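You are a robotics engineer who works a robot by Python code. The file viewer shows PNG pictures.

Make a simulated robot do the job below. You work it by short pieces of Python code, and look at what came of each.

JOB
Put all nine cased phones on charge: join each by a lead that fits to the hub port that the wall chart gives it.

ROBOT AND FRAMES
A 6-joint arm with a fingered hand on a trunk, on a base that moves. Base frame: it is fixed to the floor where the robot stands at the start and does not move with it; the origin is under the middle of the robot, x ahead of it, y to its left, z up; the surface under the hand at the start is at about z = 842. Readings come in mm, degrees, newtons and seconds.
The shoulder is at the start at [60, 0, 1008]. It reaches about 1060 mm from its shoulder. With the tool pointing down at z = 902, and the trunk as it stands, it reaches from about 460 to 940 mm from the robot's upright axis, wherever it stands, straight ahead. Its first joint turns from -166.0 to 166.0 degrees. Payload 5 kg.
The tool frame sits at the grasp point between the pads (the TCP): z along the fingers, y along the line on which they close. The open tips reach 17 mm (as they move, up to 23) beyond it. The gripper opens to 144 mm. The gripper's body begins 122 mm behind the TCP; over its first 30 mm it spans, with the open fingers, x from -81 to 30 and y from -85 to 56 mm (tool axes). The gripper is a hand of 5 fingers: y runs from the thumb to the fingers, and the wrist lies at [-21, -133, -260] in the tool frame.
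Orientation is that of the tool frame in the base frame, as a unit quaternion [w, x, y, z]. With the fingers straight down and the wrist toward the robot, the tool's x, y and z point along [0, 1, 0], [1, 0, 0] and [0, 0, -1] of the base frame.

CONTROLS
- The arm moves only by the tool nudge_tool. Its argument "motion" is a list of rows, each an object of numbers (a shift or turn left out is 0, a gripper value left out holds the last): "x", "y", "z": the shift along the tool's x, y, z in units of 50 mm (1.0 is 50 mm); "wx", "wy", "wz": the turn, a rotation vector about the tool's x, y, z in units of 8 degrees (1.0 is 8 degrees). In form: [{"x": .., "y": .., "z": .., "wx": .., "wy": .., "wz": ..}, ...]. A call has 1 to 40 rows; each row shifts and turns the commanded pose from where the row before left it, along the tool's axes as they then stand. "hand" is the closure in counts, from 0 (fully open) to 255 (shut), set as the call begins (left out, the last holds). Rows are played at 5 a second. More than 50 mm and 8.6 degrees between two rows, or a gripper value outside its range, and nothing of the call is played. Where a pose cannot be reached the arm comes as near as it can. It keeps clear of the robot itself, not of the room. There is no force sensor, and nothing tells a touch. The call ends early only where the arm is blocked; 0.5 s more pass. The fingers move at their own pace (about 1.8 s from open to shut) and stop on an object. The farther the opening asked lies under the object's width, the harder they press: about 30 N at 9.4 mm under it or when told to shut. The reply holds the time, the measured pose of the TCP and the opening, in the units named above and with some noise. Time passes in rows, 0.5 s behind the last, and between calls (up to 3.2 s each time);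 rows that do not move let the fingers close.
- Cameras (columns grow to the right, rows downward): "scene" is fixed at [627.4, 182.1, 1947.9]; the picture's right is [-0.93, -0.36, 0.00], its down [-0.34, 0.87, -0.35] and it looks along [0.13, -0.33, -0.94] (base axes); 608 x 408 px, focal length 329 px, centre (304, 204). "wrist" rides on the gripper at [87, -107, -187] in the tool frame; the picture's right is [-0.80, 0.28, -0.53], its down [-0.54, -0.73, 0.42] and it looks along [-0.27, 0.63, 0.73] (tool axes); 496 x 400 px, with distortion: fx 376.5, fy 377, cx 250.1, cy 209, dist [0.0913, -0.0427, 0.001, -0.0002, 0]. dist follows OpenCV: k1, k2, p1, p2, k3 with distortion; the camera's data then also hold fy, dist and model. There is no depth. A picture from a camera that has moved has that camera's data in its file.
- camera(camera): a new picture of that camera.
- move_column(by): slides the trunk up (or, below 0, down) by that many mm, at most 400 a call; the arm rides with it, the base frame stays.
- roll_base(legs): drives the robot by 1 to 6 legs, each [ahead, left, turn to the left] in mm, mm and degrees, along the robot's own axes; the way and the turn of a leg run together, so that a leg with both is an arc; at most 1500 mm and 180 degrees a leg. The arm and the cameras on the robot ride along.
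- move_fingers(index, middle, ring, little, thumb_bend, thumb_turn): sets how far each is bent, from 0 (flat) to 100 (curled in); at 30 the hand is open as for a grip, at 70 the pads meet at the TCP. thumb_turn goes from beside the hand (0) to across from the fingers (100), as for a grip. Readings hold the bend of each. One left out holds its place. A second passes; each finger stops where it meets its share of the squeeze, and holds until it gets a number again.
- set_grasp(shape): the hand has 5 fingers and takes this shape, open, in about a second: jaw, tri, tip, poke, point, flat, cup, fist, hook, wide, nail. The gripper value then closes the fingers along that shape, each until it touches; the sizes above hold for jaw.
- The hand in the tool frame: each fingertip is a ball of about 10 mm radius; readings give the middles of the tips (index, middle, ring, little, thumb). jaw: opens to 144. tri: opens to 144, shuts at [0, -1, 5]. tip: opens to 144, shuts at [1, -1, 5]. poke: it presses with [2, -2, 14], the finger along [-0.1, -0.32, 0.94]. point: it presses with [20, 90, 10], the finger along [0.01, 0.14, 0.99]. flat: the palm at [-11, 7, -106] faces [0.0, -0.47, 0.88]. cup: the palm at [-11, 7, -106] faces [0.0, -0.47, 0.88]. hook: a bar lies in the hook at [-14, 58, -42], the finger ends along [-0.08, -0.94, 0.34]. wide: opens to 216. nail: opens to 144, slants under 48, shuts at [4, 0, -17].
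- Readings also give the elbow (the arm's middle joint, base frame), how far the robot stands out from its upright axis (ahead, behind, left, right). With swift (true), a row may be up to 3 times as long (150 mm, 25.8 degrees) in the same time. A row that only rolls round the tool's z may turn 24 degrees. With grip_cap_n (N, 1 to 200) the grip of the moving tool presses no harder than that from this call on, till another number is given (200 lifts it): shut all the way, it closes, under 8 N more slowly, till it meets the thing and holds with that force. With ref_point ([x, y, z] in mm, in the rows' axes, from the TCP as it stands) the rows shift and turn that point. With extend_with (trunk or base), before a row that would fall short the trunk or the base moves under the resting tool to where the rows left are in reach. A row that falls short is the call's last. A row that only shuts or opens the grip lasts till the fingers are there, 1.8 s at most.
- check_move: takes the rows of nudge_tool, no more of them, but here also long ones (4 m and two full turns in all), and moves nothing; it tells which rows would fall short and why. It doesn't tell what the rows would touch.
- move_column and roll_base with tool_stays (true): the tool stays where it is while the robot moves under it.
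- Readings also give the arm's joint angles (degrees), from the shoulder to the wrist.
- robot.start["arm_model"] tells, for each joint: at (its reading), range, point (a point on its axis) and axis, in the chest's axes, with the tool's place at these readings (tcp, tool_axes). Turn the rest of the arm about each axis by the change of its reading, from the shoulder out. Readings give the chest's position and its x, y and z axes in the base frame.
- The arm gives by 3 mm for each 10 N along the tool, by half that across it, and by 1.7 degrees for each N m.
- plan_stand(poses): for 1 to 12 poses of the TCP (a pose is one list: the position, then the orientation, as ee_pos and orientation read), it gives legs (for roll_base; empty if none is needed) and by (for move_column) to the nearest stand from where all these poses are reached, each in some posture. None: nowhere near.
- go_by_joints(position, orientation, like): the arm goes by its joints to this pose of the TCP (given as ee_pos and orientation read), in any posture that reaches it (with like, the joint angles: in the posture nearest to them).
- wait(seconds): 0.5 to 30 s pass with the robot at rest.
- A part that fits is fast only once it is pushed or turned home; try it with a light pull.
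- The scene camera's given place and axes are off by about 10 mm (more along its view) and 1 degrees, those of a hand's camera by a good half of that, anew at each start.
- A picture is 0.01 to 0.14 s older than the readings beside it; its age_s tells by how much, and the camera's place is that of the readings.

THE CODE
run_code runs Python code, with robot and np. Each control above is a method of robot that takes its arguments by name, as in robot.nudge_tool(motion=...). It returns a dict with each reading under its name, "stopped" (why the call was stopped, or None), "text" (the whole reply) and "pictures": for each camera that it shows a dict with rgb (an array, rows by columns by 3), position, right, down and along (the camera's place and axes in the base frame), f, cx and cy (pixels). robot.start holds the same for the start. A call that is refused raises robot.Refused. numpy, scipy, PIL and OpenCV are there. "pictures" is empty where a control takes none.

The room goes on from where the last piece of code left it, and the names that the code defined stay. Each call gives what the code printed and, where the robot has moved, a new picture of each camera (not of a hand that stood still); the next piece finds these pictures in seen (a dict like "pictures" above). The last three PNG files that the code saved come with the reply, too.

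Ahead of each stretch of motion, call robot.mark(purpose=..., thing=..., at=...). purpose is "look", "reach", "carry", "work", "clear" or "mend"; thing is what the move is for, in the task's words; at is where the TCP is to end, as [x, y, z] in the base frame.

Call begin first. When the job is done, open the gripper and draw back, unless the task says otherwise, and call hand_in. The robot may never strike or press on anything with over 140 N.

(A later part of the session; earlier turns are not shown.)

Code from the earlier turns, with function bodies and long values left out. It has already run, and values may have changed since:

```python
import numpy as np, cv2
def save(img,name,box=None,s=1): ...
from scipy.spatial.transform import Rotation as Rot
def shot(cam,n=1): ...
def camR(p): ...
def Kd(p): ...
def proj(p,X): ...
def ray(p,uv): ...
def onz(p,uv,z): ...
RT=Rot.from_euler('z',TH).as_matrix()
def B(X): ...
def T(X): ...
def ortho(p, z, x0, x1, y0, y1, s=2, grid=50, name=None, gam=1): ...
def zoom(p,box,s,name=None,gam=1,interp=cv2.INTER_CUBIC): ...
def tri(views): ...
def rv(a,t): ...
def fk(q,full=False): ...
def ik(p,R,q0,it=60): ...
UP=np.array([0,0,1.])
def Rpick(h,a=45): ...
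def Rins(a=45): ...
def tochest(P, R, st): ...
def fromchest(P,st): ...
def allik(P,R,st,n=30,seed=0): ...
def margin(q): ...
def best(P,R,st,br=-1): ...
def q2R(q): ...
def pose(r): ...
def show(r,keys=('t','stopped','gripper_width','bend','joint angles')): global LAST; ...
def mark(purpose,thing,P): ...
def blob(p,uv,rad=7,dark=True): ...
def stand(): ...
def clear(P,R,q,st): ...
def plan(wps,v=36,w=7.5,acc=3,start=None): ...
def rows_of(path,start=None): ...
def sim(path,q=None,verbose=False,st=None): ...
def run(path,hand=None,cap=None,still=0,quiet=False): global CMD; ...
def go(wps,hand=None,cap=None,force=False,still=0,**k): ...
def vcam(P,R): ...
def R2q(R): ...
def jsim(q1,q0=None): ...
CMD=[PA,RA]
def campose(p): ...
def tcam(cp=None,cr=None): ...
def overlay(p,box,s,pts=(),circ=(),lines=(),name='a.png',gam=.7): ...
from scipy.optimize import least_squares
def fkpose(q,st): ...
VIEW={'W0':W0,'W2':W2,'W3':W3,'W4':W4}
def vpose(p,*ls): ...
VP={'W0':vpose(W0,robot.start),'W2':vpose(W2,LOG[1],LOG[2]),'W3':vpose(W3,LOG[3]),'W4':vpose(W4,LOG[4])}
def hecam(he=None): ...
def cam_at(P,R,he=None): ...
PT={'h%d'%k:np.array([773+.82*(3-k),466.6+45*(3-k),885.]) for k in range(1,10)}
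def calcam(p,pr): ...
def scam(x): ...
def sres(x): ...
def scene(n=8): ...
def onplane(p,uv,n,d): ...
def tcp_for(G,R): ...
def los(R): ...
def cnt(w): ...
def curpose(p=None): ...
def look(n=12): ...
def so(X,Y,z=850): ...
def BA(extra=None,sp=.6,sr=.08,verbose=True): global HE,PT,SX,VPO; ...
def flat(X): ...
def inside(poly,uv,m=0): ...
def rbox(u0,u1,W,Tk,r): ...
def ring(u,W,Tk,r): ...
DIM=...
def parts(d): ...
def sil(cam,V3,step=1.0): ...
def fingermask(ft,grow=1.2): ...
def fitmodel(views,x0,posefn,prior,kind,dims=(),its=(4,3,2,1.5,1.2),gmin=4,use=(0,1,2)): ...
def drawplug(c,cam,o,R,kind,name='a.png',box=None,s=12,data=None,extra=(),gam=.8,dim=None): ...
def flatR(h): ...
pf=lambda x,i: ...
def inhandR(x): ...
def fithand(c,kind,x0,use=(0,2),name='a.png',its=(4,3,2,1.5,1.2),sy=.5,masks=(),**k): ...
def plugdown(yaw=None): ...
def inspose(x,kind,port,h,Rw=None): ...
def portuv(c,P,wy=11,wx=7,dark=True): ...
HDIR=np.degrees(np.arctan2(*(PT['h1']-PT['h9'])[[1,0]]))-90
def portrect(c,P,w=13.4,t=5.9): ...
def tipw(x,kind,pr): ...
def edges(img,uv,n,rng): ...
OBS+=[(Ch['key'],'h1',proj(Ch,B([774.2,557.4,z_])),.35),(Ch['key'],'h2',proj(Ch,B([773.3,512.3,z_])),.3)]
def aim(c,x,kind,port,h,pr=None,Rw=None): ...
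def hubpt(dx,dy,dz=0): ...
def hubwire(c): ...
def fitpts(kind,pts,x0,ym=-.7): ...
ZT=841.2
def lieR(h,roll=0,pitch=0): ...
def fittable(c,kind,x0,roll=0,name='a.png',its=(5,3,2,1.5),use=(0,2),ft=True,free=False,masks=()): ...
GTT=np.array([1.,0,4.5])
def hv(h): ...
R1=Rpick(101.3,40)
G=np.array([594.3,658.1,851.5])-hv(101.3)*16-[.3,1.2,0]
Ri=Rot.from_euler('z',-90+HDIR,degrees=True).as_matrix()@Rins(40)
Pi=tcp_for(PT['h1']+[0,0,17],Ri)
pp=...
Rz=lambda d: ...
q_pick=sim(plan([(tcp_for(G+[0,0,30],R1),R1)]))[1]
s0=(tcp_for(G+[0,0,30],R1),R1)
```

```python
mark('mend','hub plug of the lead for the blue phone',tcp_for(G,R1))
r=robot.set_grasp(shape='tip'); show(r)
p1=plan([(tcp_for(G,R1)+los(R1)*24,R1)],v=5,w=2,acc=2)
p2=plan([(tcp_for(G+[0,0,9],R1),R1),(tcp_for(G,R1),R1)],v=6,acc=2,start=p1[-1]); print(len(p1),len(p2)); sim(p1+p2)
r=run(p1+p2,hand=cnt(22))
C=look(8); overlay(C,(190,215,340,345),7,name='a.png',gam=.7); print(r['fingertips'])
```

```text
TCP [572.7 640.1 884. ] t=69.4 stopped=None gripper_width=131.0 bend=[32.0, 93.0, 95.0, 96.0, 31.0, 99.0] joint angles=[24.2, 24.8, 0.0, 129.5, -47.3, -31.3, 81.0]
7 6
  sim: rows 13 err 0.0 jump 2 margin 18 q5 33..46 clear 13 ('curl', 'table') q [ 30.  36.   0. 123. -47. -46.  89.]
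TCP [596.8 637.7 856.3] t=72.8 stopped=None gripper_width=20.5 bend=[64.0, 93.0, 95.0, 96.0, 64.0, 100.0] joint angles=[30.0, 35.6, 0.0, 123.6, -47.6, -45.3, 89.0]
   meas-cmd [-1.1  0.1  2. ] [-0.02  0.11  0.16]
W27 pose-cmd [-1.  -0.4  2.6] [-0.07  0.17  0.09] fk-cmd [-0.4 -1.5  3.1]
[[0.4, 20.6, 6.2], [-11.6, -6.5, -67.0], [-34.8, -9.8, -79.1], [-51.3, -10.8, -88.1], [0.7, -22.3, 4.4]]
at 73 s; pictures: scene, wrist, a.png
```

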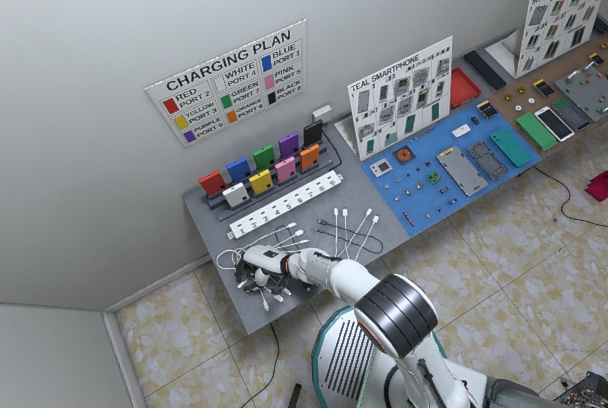

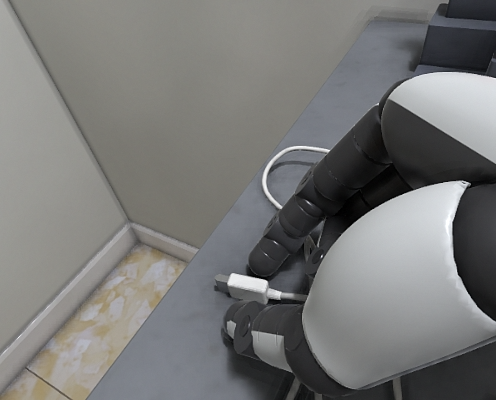

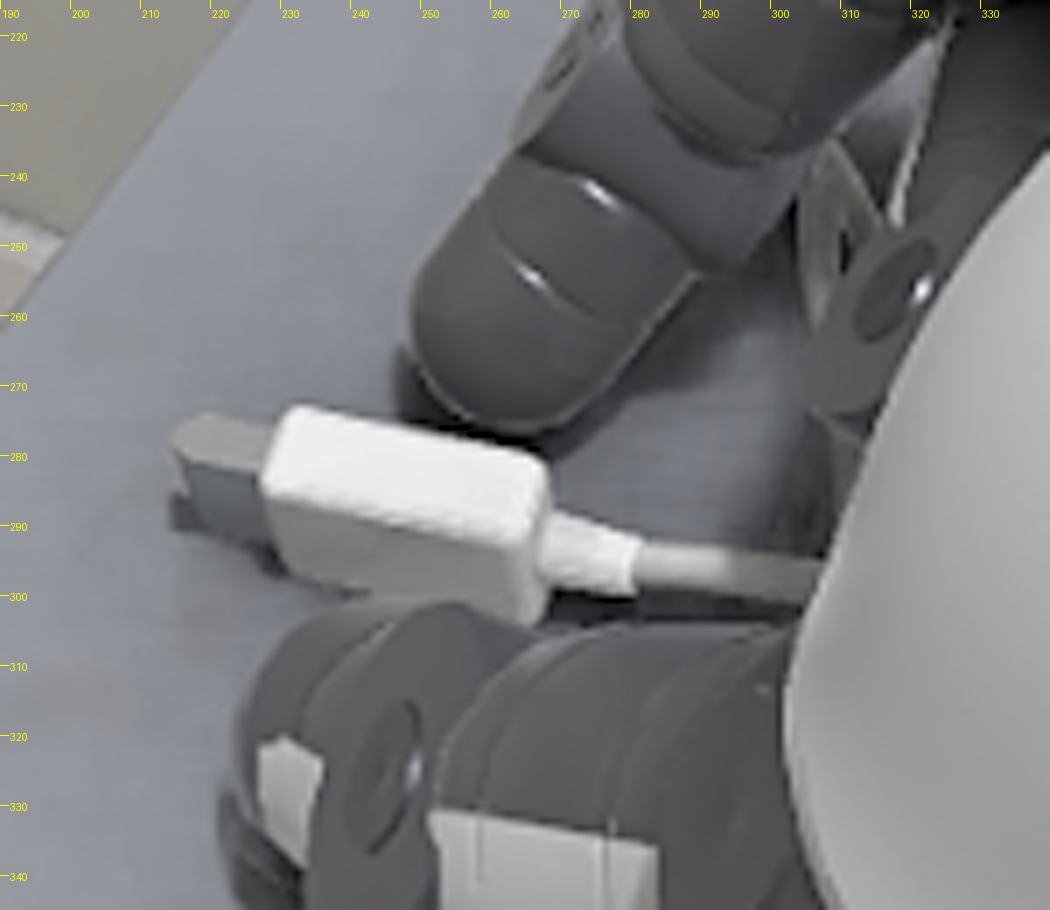

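```python
xe=fittable(C,'A',[594.3,658.1,101.3],roll=90,name='c.png')
def tohand(c,o,Rw,roll0=0):
    P,R=c['pr']; Rp=R.T@Rw; a=np.degrees(np.arctan2(Rp[2,0],Rp[0,0])); yaw=np.degrees(np.arcsin(Rp[1,0]))
    return np.r_[R.T@(o-P),a,yaw,roll0]
def inhandR(x):
    a=np.radians(x[3]); u=np.array([np.cos(a),0,np.sin(a)]); v=np.array([0,1.,0])
    return np.c_[u,v,np.cross(u,v)]@Rot.from_euler('ZX',[x[4],x[5]],degrees=True).as_matrix()
def fithand(c,kind,x0,use=(0,2),name='a.png',its=(4,3,2,1.5,1.2),sy=.5,masks=(),dy=.5,sa=15,back=16,**k):
    ft=np.array(c['ft']); ym=(ft[0,1]+ft[4,1])/2+dy; x0=np.array(x0,float); r0=90*round(x0[5]/90)
    def prior(x):
        g=x[:3]-inhandR(x)[:,0]*back
        return np.r_[(g[1]-ym)/sy,(x[:3]-x0[:3])/6,(x[3]-x0[3])/sa,x[4]/4,(x[5]-r0)/5]
    t=hecam(); x,sd,e,data=fitmodel([(t,c['f32'],fingermask(ft)+list(masks))],x0,lambda x,i:(x[:3],inhandR(x)),prior,kind,use=use,its=its,**k)
    print('in hand',x.round(2),'+-',sd.round(1),'res',e,'tip',(x[:3]+inhandR(x)[:,0]*DIM[kind]['Ls']).round(2))
    drawplug(c,t,x[:3],inhandR(x),kind,name,data=data); return x
XH=tohand(C,np.array([xe[0],xe[1],ZT+7.9]),lieR(xe[2],90),90); print(XH)
r=run([(CMD[0]+[0,0,.7],CMD[1])],hand=255,cap=20,still=3); print(r['fingertips'])
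mark('carry','hub plug of the lead for the blue phone',Pi+[0,0,30])
r=go([(CMD[0]+[2,0,30],None)],v=10,acc=2); print(r['fingertips'])
Cb=look(16); overlay(Cb,(190,225,320,335),9,name='b.png',gam=.8)
XH=fithand(Cb,'A',XH)
```

```text
on bench [593.6  657.31 100.81   0.     0.    -0.  ] +- [0.1 0.1 0.4 0.  0.  0. ] res 0.18
[10.59  0.85 19.04 39.96  0.58 90.  ]
TCP [596.6 639.  856.7] t=74.1 stopped=None gripper_width=5.8 bend=[69.0, 96.0, 97.0, 98.0, 68.0, 100.0] joint angles=[29.9, 35.7, 0.0, 123.6, -47.3, -45.3, 88.8]
   meas-cmd [-1.3  1.3  1.7] [-0.02  0.11  0.16]
[[3.0, 10.9, 5.9], [-11.8, -6.4, -73.5], [-35.4, -9.3, -83.8], [-51.0, -11.5, -91.6], [1.8, -13.0, 4.2]]
  sim: rows 5 err 0.0 jump 1 margin 23 q5 43..45 clear 18 ('curl', 'table') q [ 30.  32.   0. 124. -52. -43.  93.]
TCP [599.8 638.1 885.7] t=75.6 stopped=None gripper_width=4.7 bend=[68.0, 100.0, 100.0, 100.0, 68.0, 100.0] joint angles=[29.9, 31.4, 0.0, 124.4, -51.6, -43.3, 93.0]
   meas-cmd [-0.   0.5  0.7] [-0.18  0.1   0.  ]
[[2.5, 12.3, 6.0], [-12.1, -2.1, -83.3], [-34.7, -5.7, -93.1], [-52.4, -7.8, -99.5], [1.8, -13.0, 4.2]]
W28 pose-cmd [-0.1 -0.   0.2] [-0.18  0.07 -0.02] fk-cmd [-0.2 -0.8  0.6]
in hand [ 9.01 -0.51 20.22 45.95 -2.35 88.85] +- [1.  0.9 1.3 6.  2.7 4.5] res 0.07 tip [15.61 -0.9  27.05]
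at 76 s; pictures: scene, wrist, c.png, b.png, a.png
```

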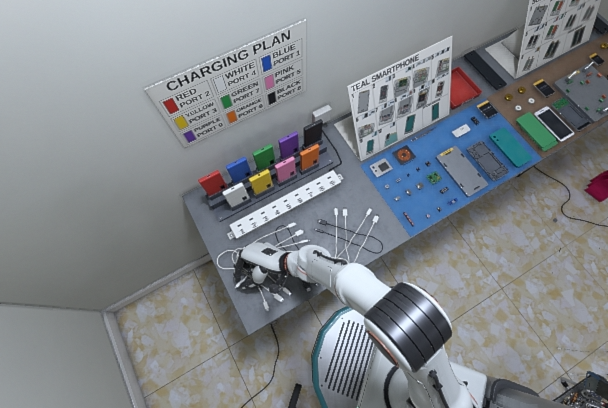

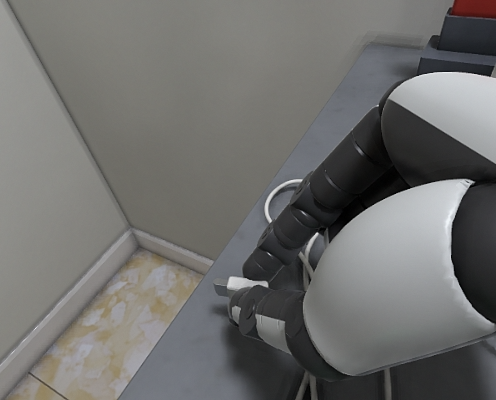

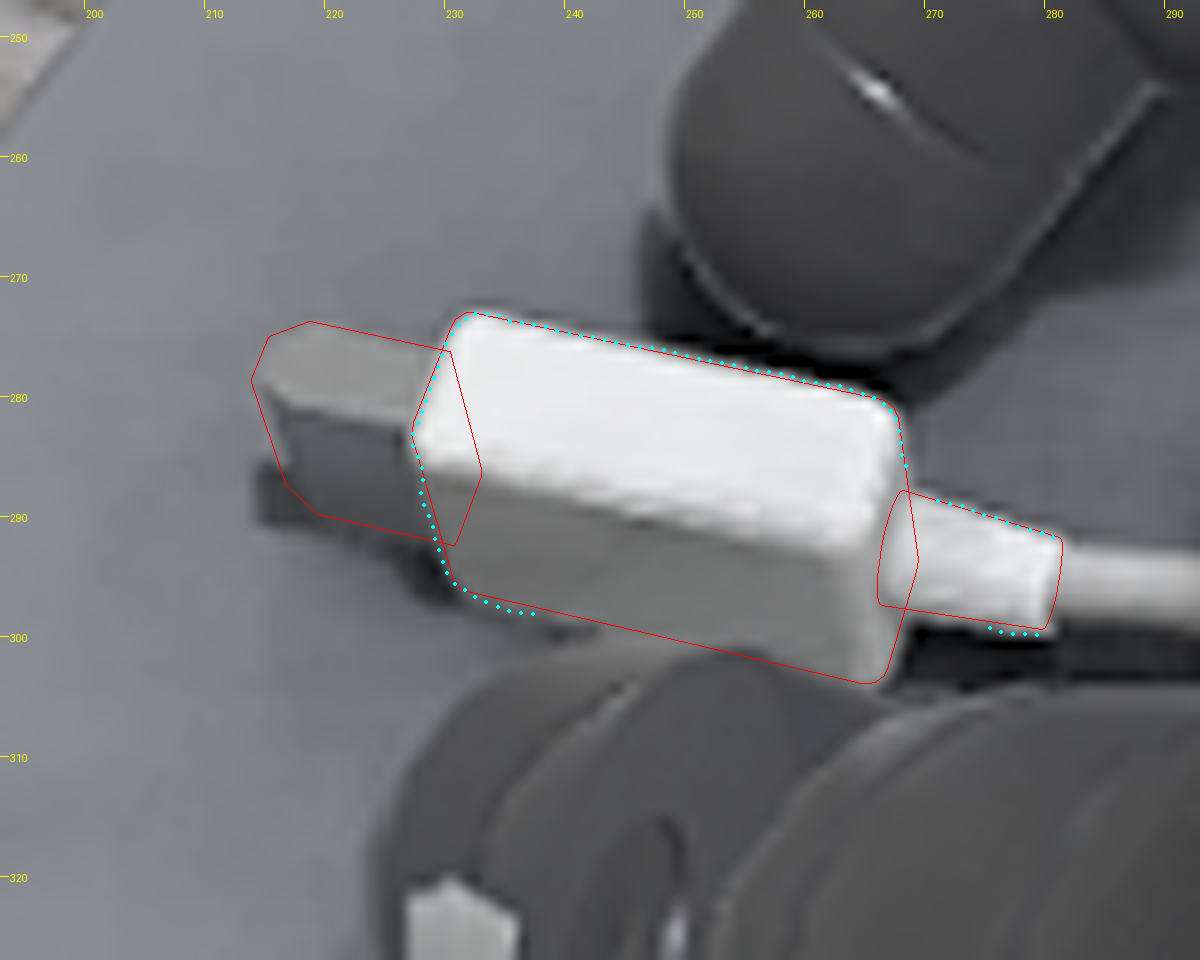

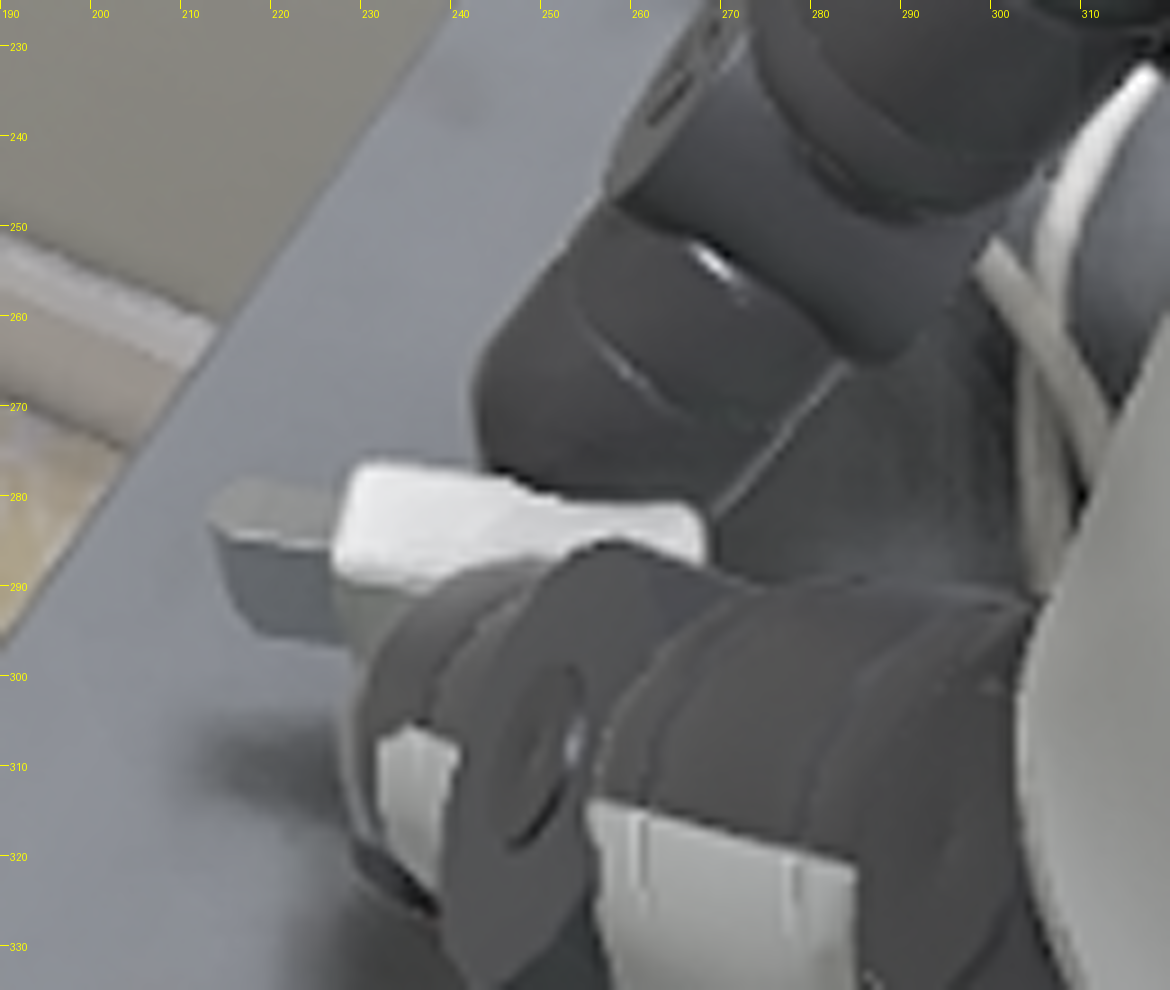

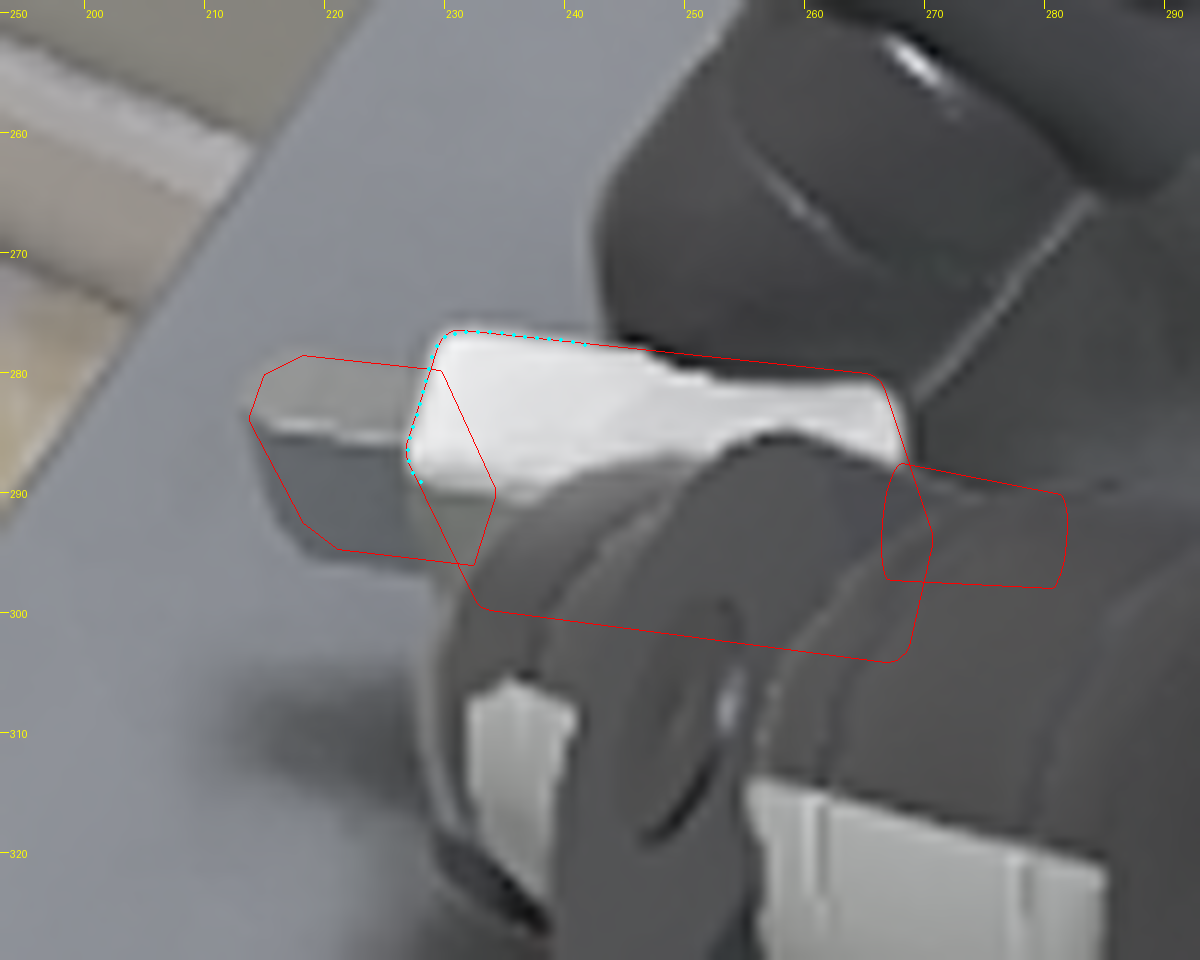

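```python
vs=[]; x0=[]
for k,ft,x_,ro in (('W6',[[1.5,24.1,5.6]]*4+[[1.4,-25.1,4.1]],(483.2,664.5,176.4),0),('W13',[[3.9,21.6,-16.5]]*4+[[4.4,-21.1,-19.0]],(482.3,663.1,179.2),0),('W26',[[4.1,23.1,-15.6]]*4+[[2.7,-23.7,-17]],(594.5,658.1,101.2),90),('W27',[[.4,20.6,6.2]]*4+[[.7,-22.3,4.4]],(593.6,657.3,100.8),90)):
    vs.append((cam_at(*VP[k]),VIEW[k]['f32'],fingermask(ft,-1))); x0+=x_
x0=np.array(x0); ros=(0,0,90,90)
pf=lambda x,i:(B([x[3*i],x[3*i+1],ZT+(8 if ros[i] else 4)]),RT@lieR(x[3*i+2],ros[i]))
dims=('Lb','Wb','Tb','r0','r1')
x,sd,e,data=fitmodel(vs,x0,pf,lambda x:(x-x0)/3,'A',dims,its=(2.5,1.5,1.2),use=(0,2)); print(x,sd,e)
DIM['A'].update(dict(zip(dims,x[12:]))); DIM['A'].update(Ls=9.2)
XH=fithand(Cb,'A',[10.5,-1,19.3,40,-5,90],use=(0,1),its=(2,1.5,1.2),sa=5)
```

```text
[483.36 664.29 177.36 482.65 663.07 180.29 594.22 657.93 100.99 593.34 657.06 100.83  23.24  15.22   8.54   2.91   2.24] [0.08 0.1  0.32 0.06 0.11 0.29 0.12 0.12 0.45 0.1  0.09 0.3  0.1  0.15 0.14 0.12 0.09] 0.12
in hand [ 9.5  -1.09 20.6  40.97 -4.23 93.4 ] +- [0.4 0.6 1.1 1.3 1.2 1.9] res 0.08 tip [16.43 -1.77 26.62]
at 76 s; pictures: a.png
```

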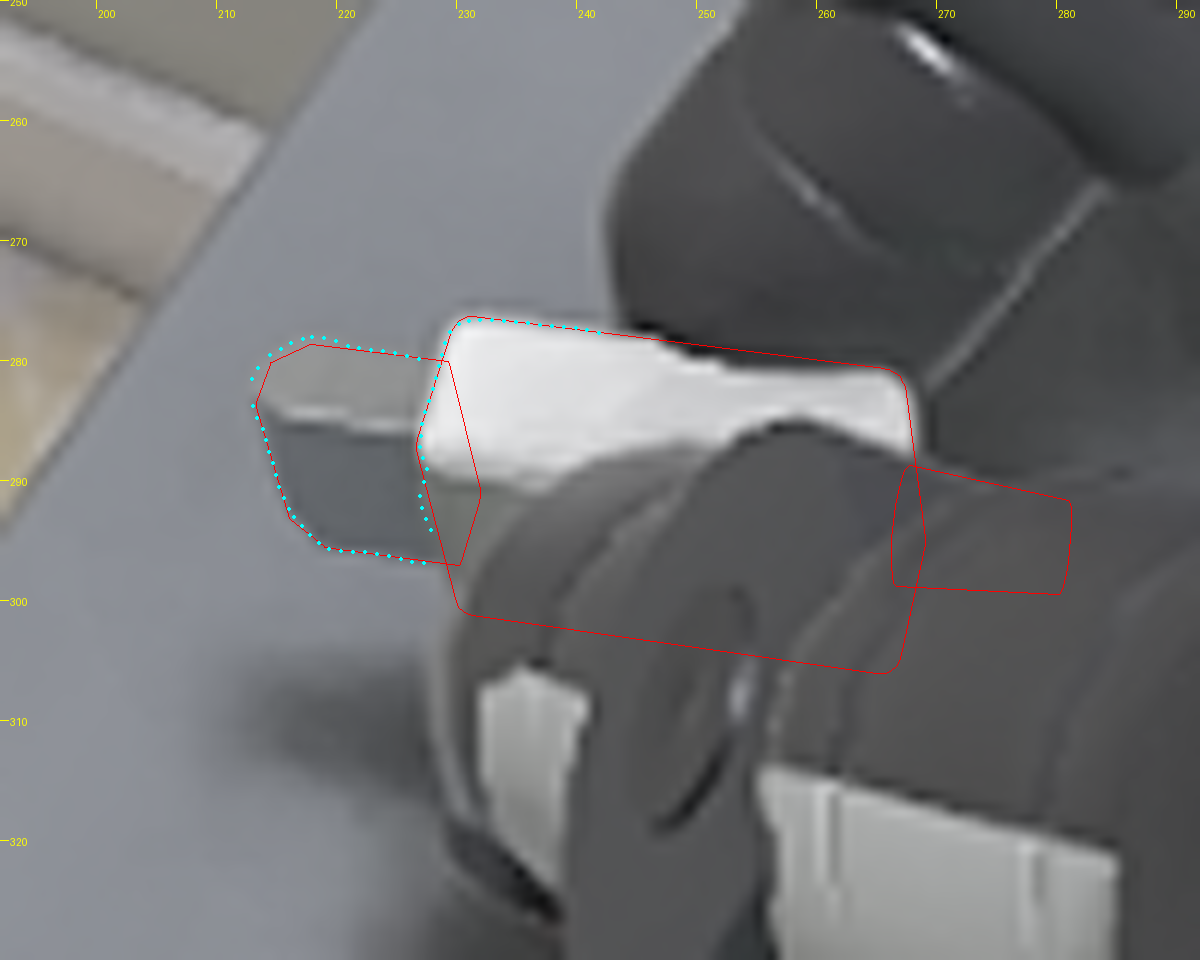

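```python
def worldplug(x,yaw=None):
    r0=90*round(x[5]/90); y=(HDIR if yaw is None else yaw)
    return plugdown(y-r0)@Rot.from_euler('X',r0,degrees=True).as_matrix()
def inspose(x,kind,port,h,Rw=None):
    Rp=inhandR(x); R=(worldplug(x) if Rw is None else Rw)@Rp.T; tip=x[:3]+Rp[:,0]*DIM[kind]['Ls']
    return np.array(port)+UP*h-R@tip,R
Ph,Rh=inspose(XH,'A',PT['h1'],22); print(Ph,Rh)
best_=None
for wp in ([((625,660,915),Rz(-135)@Rins(122)),((715,630,950),Rz(-128)@Rins(80))],[((620,665,905),Rz(-130)@Rins(125)),((710,640,940),Rz(-125)@Rins(85))]):
    path=plan(wp+[(Ph+[0,0,22],Rh),(Ph,Rh)],v=22,w=4.2); sim(path)
print(robot.check_move(motion=rows_of(path))['text'])
```

```text
[773.1  567.06 922.74] [[ 0.03  1.    0.08]
 [ 0.66  0.04 -0.75]
 [-0.75  0.07 -0.65]]
  sim: rows 40 err 0.0 jump 13 margin 6 q5 28..78 clear 23 ('curl2', 'front') q [  3.  53.   0.  76. 126. -73. -97.]
  sim: rows 39 err 0.0 jump 14 margin 12 q5 31..74 clear 23 ('curl2', 'front') q [  3.  53.   0.  76. 126. -73. -97.]
every row is in reach
fingertips at the last pose, as now bent (base frame): [[966.0, -44.0, 918.0], [985.0, 14.0, 985.0], [976.0, 11.0, 1009.0], [970.0, 8.0, 1026.0], [947.0, -28.0, 917.0]]
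at 76 s; pictures: scene, wrist
```

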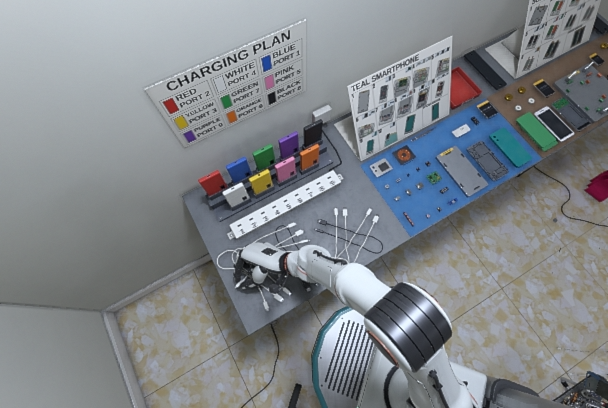

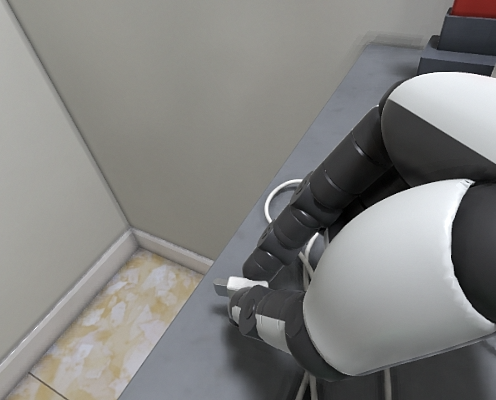

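```python
path=plan([((620,665,905),Rz(-122)@Rins(125)),((710,640,940),Rz(-118)@Rins(85)),(Ph+[0,0,22],Rh),(Ph,Rh)],v=24,w=5); ok,_=sim(path); assert ok
r=run(path)
Ch=look(24); print(r['fingertips'])
XH=fithand(Ch,'A',XH,use=(0,1),its=(3,2,1.5,1.2),sa=5)
drawplug(Ch,hecam(),XH[:3],inhandR(XH),'A','b.png',box=(130,180,330,360),s=6,extra=[portrect(Ch,PT['h%d'%k]) for k in(1,2,3)]+hubwire(Ch))
print('tip-port',tipw(XH,'A',Ch['pr'])-PT['h1'],'axis',(Ch['pr'][1]@inhandR(XH))[:,0]*57.3)
```

```text
sim: rows 31 err 0.0 jump 20 margin 15 q5 28..74 clear 23 ('curl2', 'front') q [  3.  53.   0.  76. 126. -73. -97.]
TCP [772.4 568.1 923.4] t=82.3 stopped=None gripper_width=4.7 bend=[68.0, 100.0, 100.0, 100.0, 68.0, 100.0] joint angles=[3.3, 53.0, 0.0, 76.2, 125.9, -73.4, -96.7]
   meas-cmd [-0.7  1.   0.7] [-0.15  0.01  0.03]
W29 pose-cmd [-0.6  1.4  0.5] [-0.08  0.    0.06] fk-cmd [-0.9 -0.9  2.4]
[[2.0, 11.2, 6.0], [-12.4, -2.5, -83.6], [-34.7, -5.7, -93.1], [-52.4, -7.8, -99.5], [2.2, -14.0, 3.8]]
in hand [10.52 -0.96 19.84 41.01 -0.06 97.18] +- [0.4 0.5 1.  1.1 0.8 1.3] res 0.13 tip [17.46 -0.97 25.87]
tip-port [ 0.15  2.65 22.33] axis [  4.15   0.06 -57.15]
at 82 s; pictures: scene, wrist, a.png, b.png
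```

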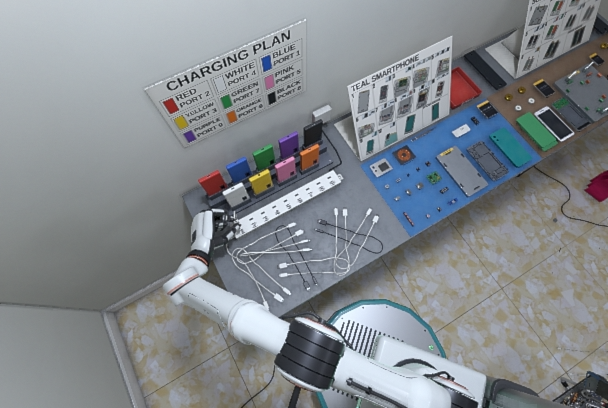

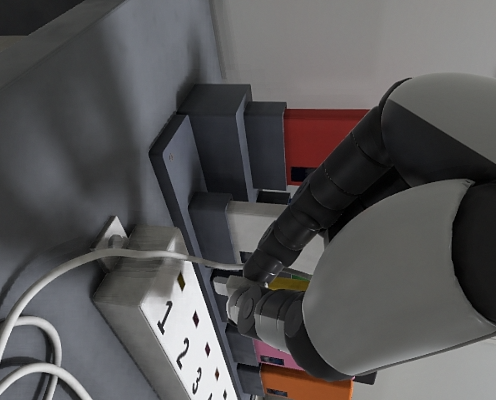

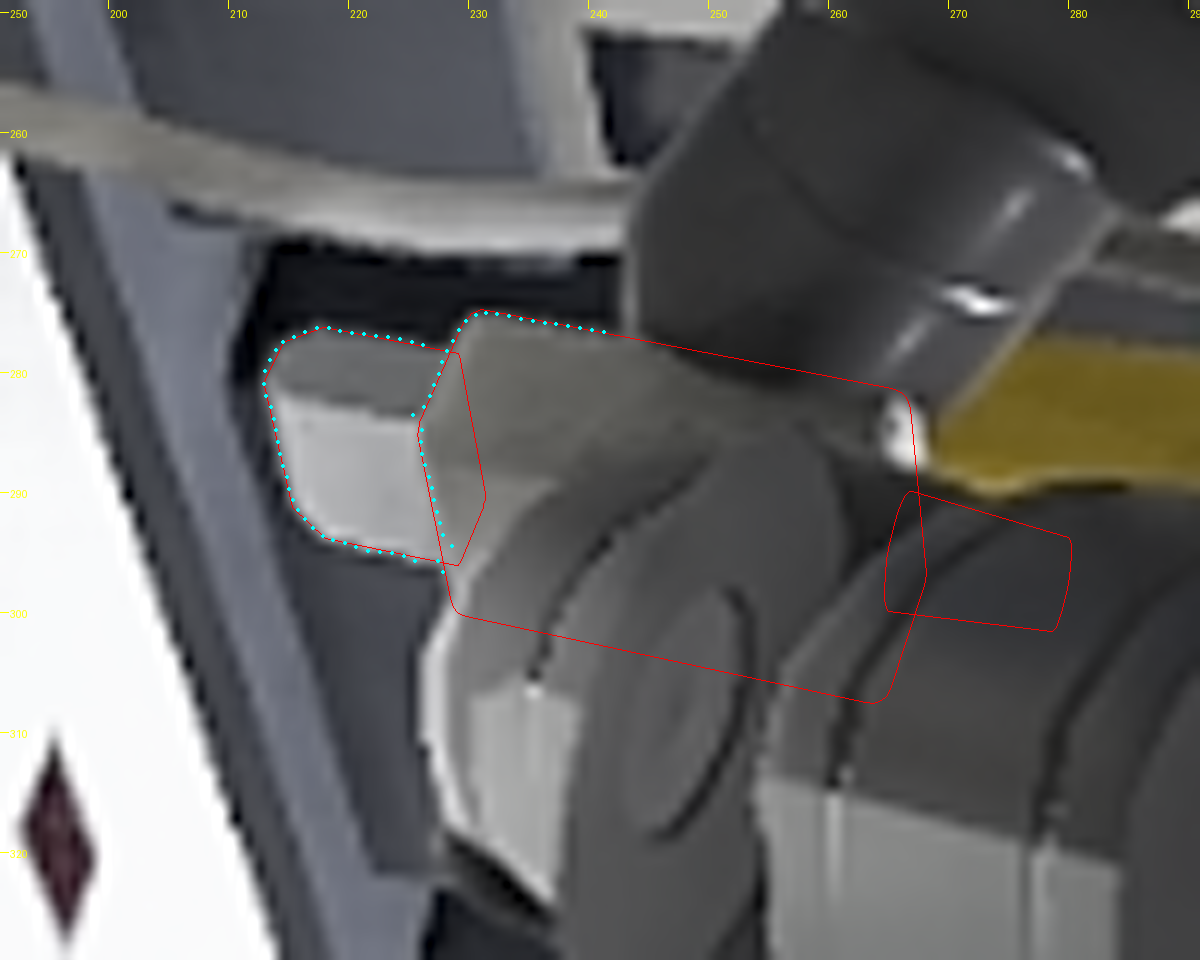

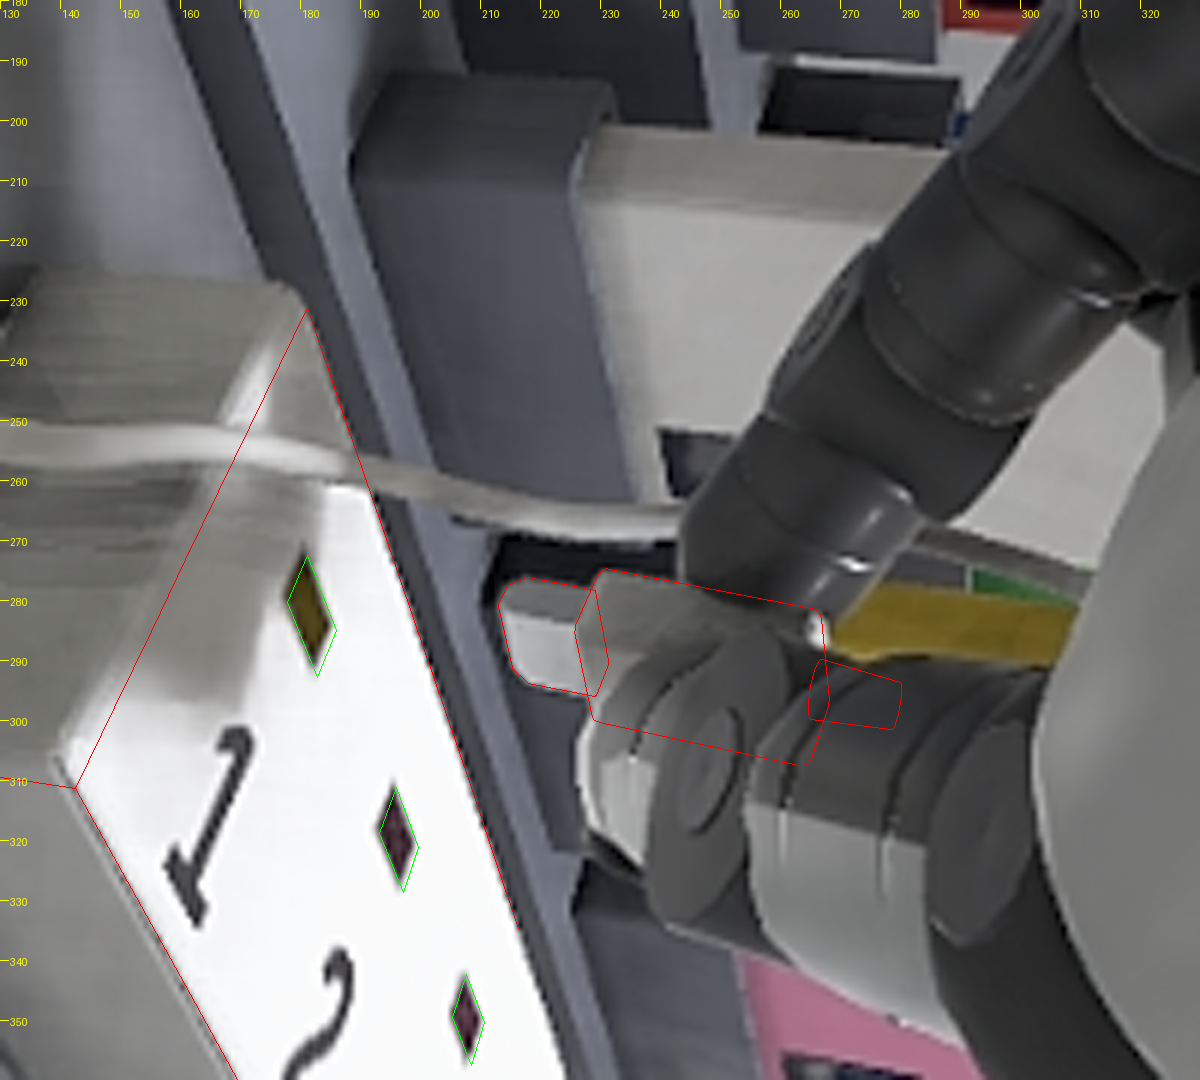

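```python
for k in (1,2,3,4):
    uv,ctr,size=portuv(Ch,PT['h%d'%k],wy=12,wx=7); print(k,uv,ctr,size); OBS.append((Ch['key'],'h%d'%k,uv,.2))
BA(flat,verbose=False); print(PT['h1'],PT['h9'],PT['corner'],VPO[Ch['key']][0]-VP[Ch['key']][0])
HDIR=np.degrees(np.arctan2(*(PT['h1']-PT['h9'])[[1,0]]))-90
def refine(c,obs,sp=.8,sr=.08):
    P,R=c['pr']
    def f(d):
        cc=cam_at(P+d[:3],Rot.from_rotvec(np.radians(d[3:])).as_matrix()@R)
        return np.r_[d[:3]/sp,d[3:]/sr,np.ravel([(proj(cc,B(X))-uv)/s for X,uv,s in obs])]
    s=least_squares(f,np.zeros(6)); d=s.x; print('  refine',d.round(2),'res',s.fun[6:].round(1))
    return P+d[:3],Rot.from_rotvec(np.radians(d[3:])).as_matrix()@R
XH=fithand(Ch,'A',XH,use=(0,1),its=(1.5,1.2),sa=5)
pr=VPO[Ch['key']]; print('tip-port',tipw(XH,'A',pr)-PT['h1'])
XU=XH.copy(); XU[4]*=.8; XU[5]=90+(XU[5]-90)*.8
mark('work','hub plug into port 1',aim(Ch,XU,'A',PT['h1'],-9,pr)[0])
r=go([aim(Ch,XU,'A',PT['h1'],4.5,pr)],v=5,w=2,acc=2)
Ci=look(24)
XH=fithand(Ci,'A',XH,use=(0,1),its=(2,1.5,1.2),sa=5)
obs=[(PT['h%d'%k],portuv(Ci,PT['h%d'%k],wy=12)[0],.25) for k in (2,3,4)]
pr=refine(Ci,obs); cc=calcam(Ci,pr)
drawplug(Ci,hecam(),XH[:3],inhandR(XH),'A','b.png',box=(170,240,290,370),s=9,extra=[portrect(cc,PT['h%d'%k]) for k in(1,2,3)])
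print('tip-port',tipw(XH,'A',pr)-PT['h1'],'axis',(pr[1]@inhandR(XH))[:,0]*57.3)
```

```text
1 [180.66 278.49] [0.31 4.2 ] [ 8.77 17.23]
2 [195.94 319.28] [-0.36  1.77] [ 5.88 13.26]
3 [207.65 349.74] [-0.47  1.53] [ 5.85 13.16]
4 [217.11 374.46] [-0.52  1.75] [ 5.74 12.69]
HE [-2.41  1.91 14.   -0.04  0.34 -0.27] +- [0.48 0.52 0.54 0.09 0.09 0.09] cost 63.3
[775.2  559.93 870.87] [769.12 199.88 870.88] [450.06 698.5  840.03] [ 0.22 -1.09 -0.54]
in hand [10.55 -0.81 18.49 41.27  0.33 95.81] +- [0.4 0.5 1.  1.  0.9 1.3] res 0.12 tip [17.47 -0.76 24.56]
tip-port [-0.78  0.42 22.61]
  sim: rows 5 err 0.0 jump 2 margin 35 q5 71..73 clear 17 ('curl2', 'front') q [   4.   55.    0.   73.  129.  -71. -103.]
TCP [775.  567.6 904.4] t=83.8 stopped=None gripper_width=4.7 bend=[68.0, 100.0, 100.0, 100.0, 68.0, 100.0] joint angles=[4.2, 55.3, 0.0, 73.1, 128.8, -71.5, -103.0]
   meas-cmd [-1.   1.  -0.3] [-0.28 -0.19 -0.18]
W30 pose-cmd [-0.5  0.8 -1.5] [-0.21 -0.11 -0.2 ] fk-cmd [-0.6 -0.5  1.4]
in hand [10.58 -1.03 18.05 40.57 -0.41 94.69] +- [0.4 0.5 1.1 1.2 1.1 1.4] res 0.1 tip [17.57 -1.09 24.03]
  refine [ 0.28  0.78  0.93 -0.05 -0.   -0.07] res [-0.1 -1.7  0.   0.2  0.4  1.6]
tip-port [-0.12  1.59  4.2 ] axis [ -0.6    0.44 -57.3 ]
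at 84 s; pictures: scene, wrist, a.png, b.png
```

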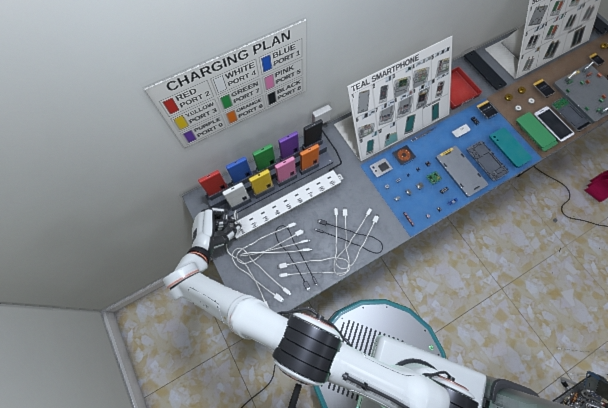

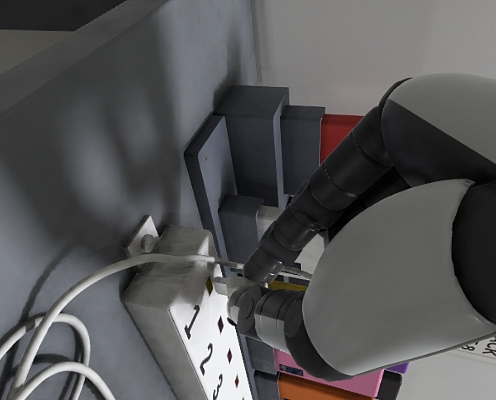

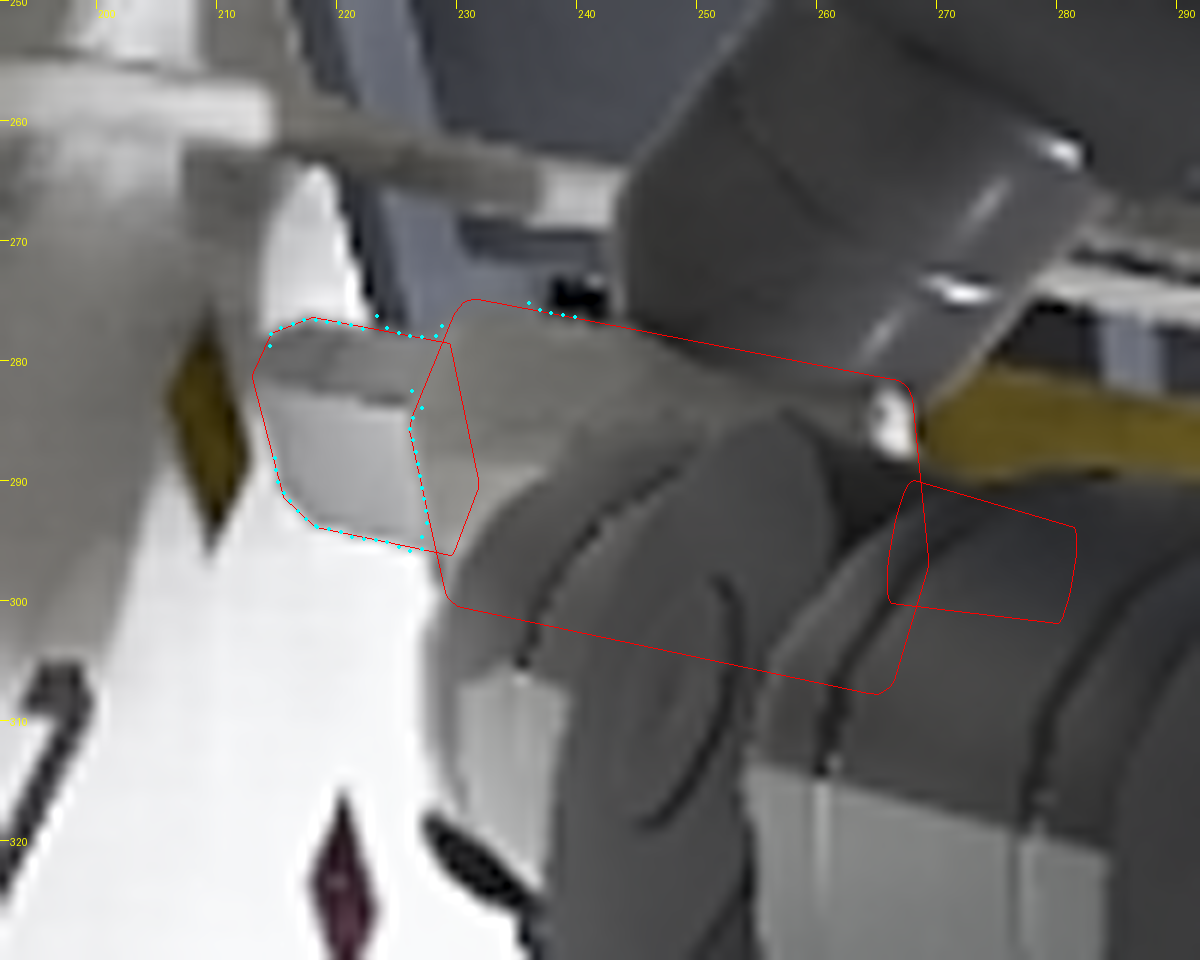

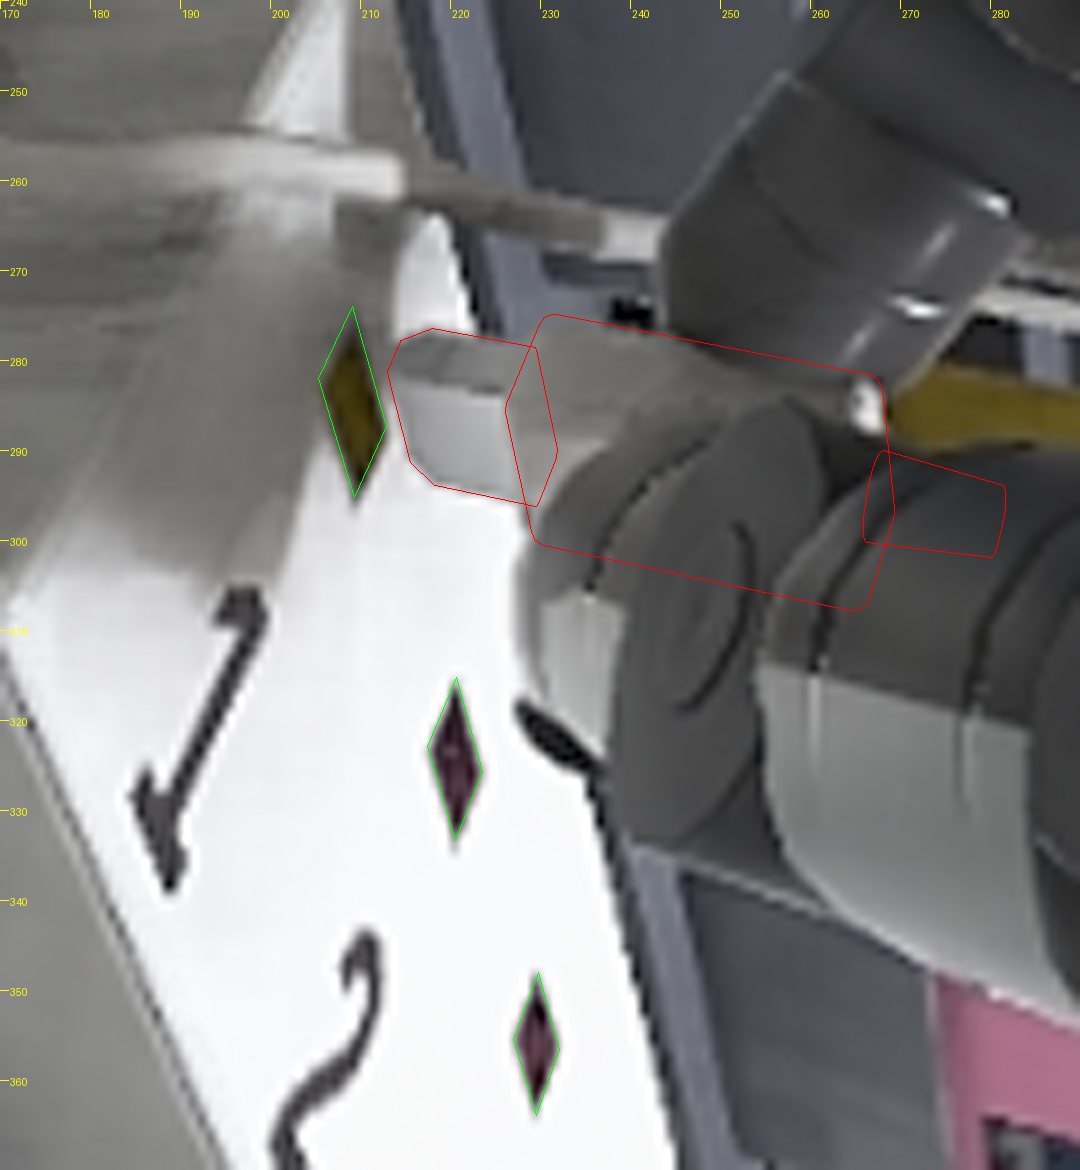

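```python
OBS=[o for o in OBS if not(o[0]==Ch['key'] and o[1]=='h1')]
OBS+=[(Ci['key'],'h%d'%k,o[1],.2) for k,o in zip((2,3,4),obs)]+[(Ci['key'],'h1',np.array([209.35,285.4]),.4)]
BA(flat,verbose=True)
HDIR=np.degrees(np.arctan2(*(PT['h1']-PT['h9'])[[1,0]]))-90
Xa=fithand(Ch,'A',XH,use=(0,1),its=(1.5,1.2),sa=5)
XH=fithand(Ci,'A',Xa,use=(0,1),its=(1.5,1.2),sa=5)
pr=VPO[Ci['key']]; print('tip-port',tipw(XH,'A',pr)-PT['h1'],tipw(Xa,'A',pr)-PT['h1'],'axis',(pr[1]@inhandR(XH))[:,0]*57.3,(pr[1]@inhandR(XH))[:,1]*57.3,HDIR)
```

```text
HE [-1.15  1.66 12.44  0.19  0.26 -0.11] +- [0.47 0.51 0.52 0.08 0.08 0.09] cost 24.7
W0 d [-0.08  0.26 -0.06  0.01  0.02 -0.01] rms 0.13 []
W17 d [-0.53 -0.24 -0.29  0.01  0.02 -0.01] rms 0.05 []
W18 d [-0.21  0.42  0.25  0.    0.    0.  ] rms 0.06 []
W2 d [ 0.19  0.21 -0.27  0.01  0.01 -0.02] rms 0.1 []
W29 d [-0.04 -0.09 -0.13  0.01  0.    0.01] rms 0.07 []
W3 d [-0.03 -0.28 -0.17 -0.03 -0.    0.03] rms 0.2 []
W30 d [ 0.32 -0.22  0.73 -0.02 -0.    0.02] rms 0.12 []
W4 d [ 0.46 -0.18 -0.29 -0.01 -0.02 -0.  ] rms 0.16 []
W6 d [-0.09  0.14  0.21  0.    0.    0.  ] rms 0.12 []
scene [-0.87 -3.66  4.79  0.37 -0.16 -0.17] []
tip [0.11 1.03]
tip [ 0.12 -0.33]
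tip [-1.46  2.93]
tip [-1.66 -0.8 ]
L1A [495.1  665.04 847.35] [0.5 0.8 0.9]
L1boot [514.86 663.77 844.77] [0.5 0.9 1.1]
L2A [503.06 561.61 847.49] [0.5 0.8 1. ]
L2s [505.12 528.04 846.83] [0.5 0.7 1. ]
L3A [652.65 394.23 848.67] [0.8 0.6 1.1]
L3s [690.25 401.72 847.68] [0.8 0.6 1.1]
L5s [486.74 432.64 844.79] [0.6 0.9 3.1]
L6A [582.16 496.96 847.53] [0.6 0.6 1. ]
L6s [553.92 510.17 846.75] [0.5 0.6 1. ]
L7s [651.94 240.95 846.75] [0.9 0.6 0.8]
L9A [643.67 304.08 847.48] [0.8 0.6 0.9]
corner [449.6  697.61 840.04] [0.6 0.8 0.8]
h1 [774.37 558.49 870.55] [0.4 0.5 0.4]
h2 [773.6  513.5  870.56] [0.4 0.5 0.4]
h3 [772.84 468.5  870.56] [0.4 0.5 0.5]
h4 [772.07 423.5  870.56] [0.5 0.5 0.5]
h5 [771.3  378.49 870.56] [0.5 0.5 0.5]
h6 [770.54 333.48 870.56] [0.6 0.5 0.5]
h7 [769.78 288.47 870.56] [0.6 0.5 0.5]
h8 [769.02 243.47 870.56] [0.7 0.5 0.5]
h9 [768.26 198.48 870.56] [0.7 0.5 0.5]
red [ 909.37  564.85 1028.35] [1.8 1.1 1. ]
in hand [10.57 -0.97 19.19 41.02 -0.02 96.62] +- [0.4 0.5 1.  1.1 0.8 1.3] res 0.14 tip [17.51 -0.97 25.23]
in hand [10.53 -1.09 18.93 40.62 -0.59 95.78] +- [0.4 0.5 1.1 1.2 1.  1.5] res 0.08 tip [17.51 -1.18 24.92]
tip-port [0.7  1.31 3.78] [0.92 1.09 3.58] axis [ -0.78   0.4  -57.29] [ -2.41 -57.25  -0.37] -0.9727889508047127
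at 84 s; pictures: a.png
```

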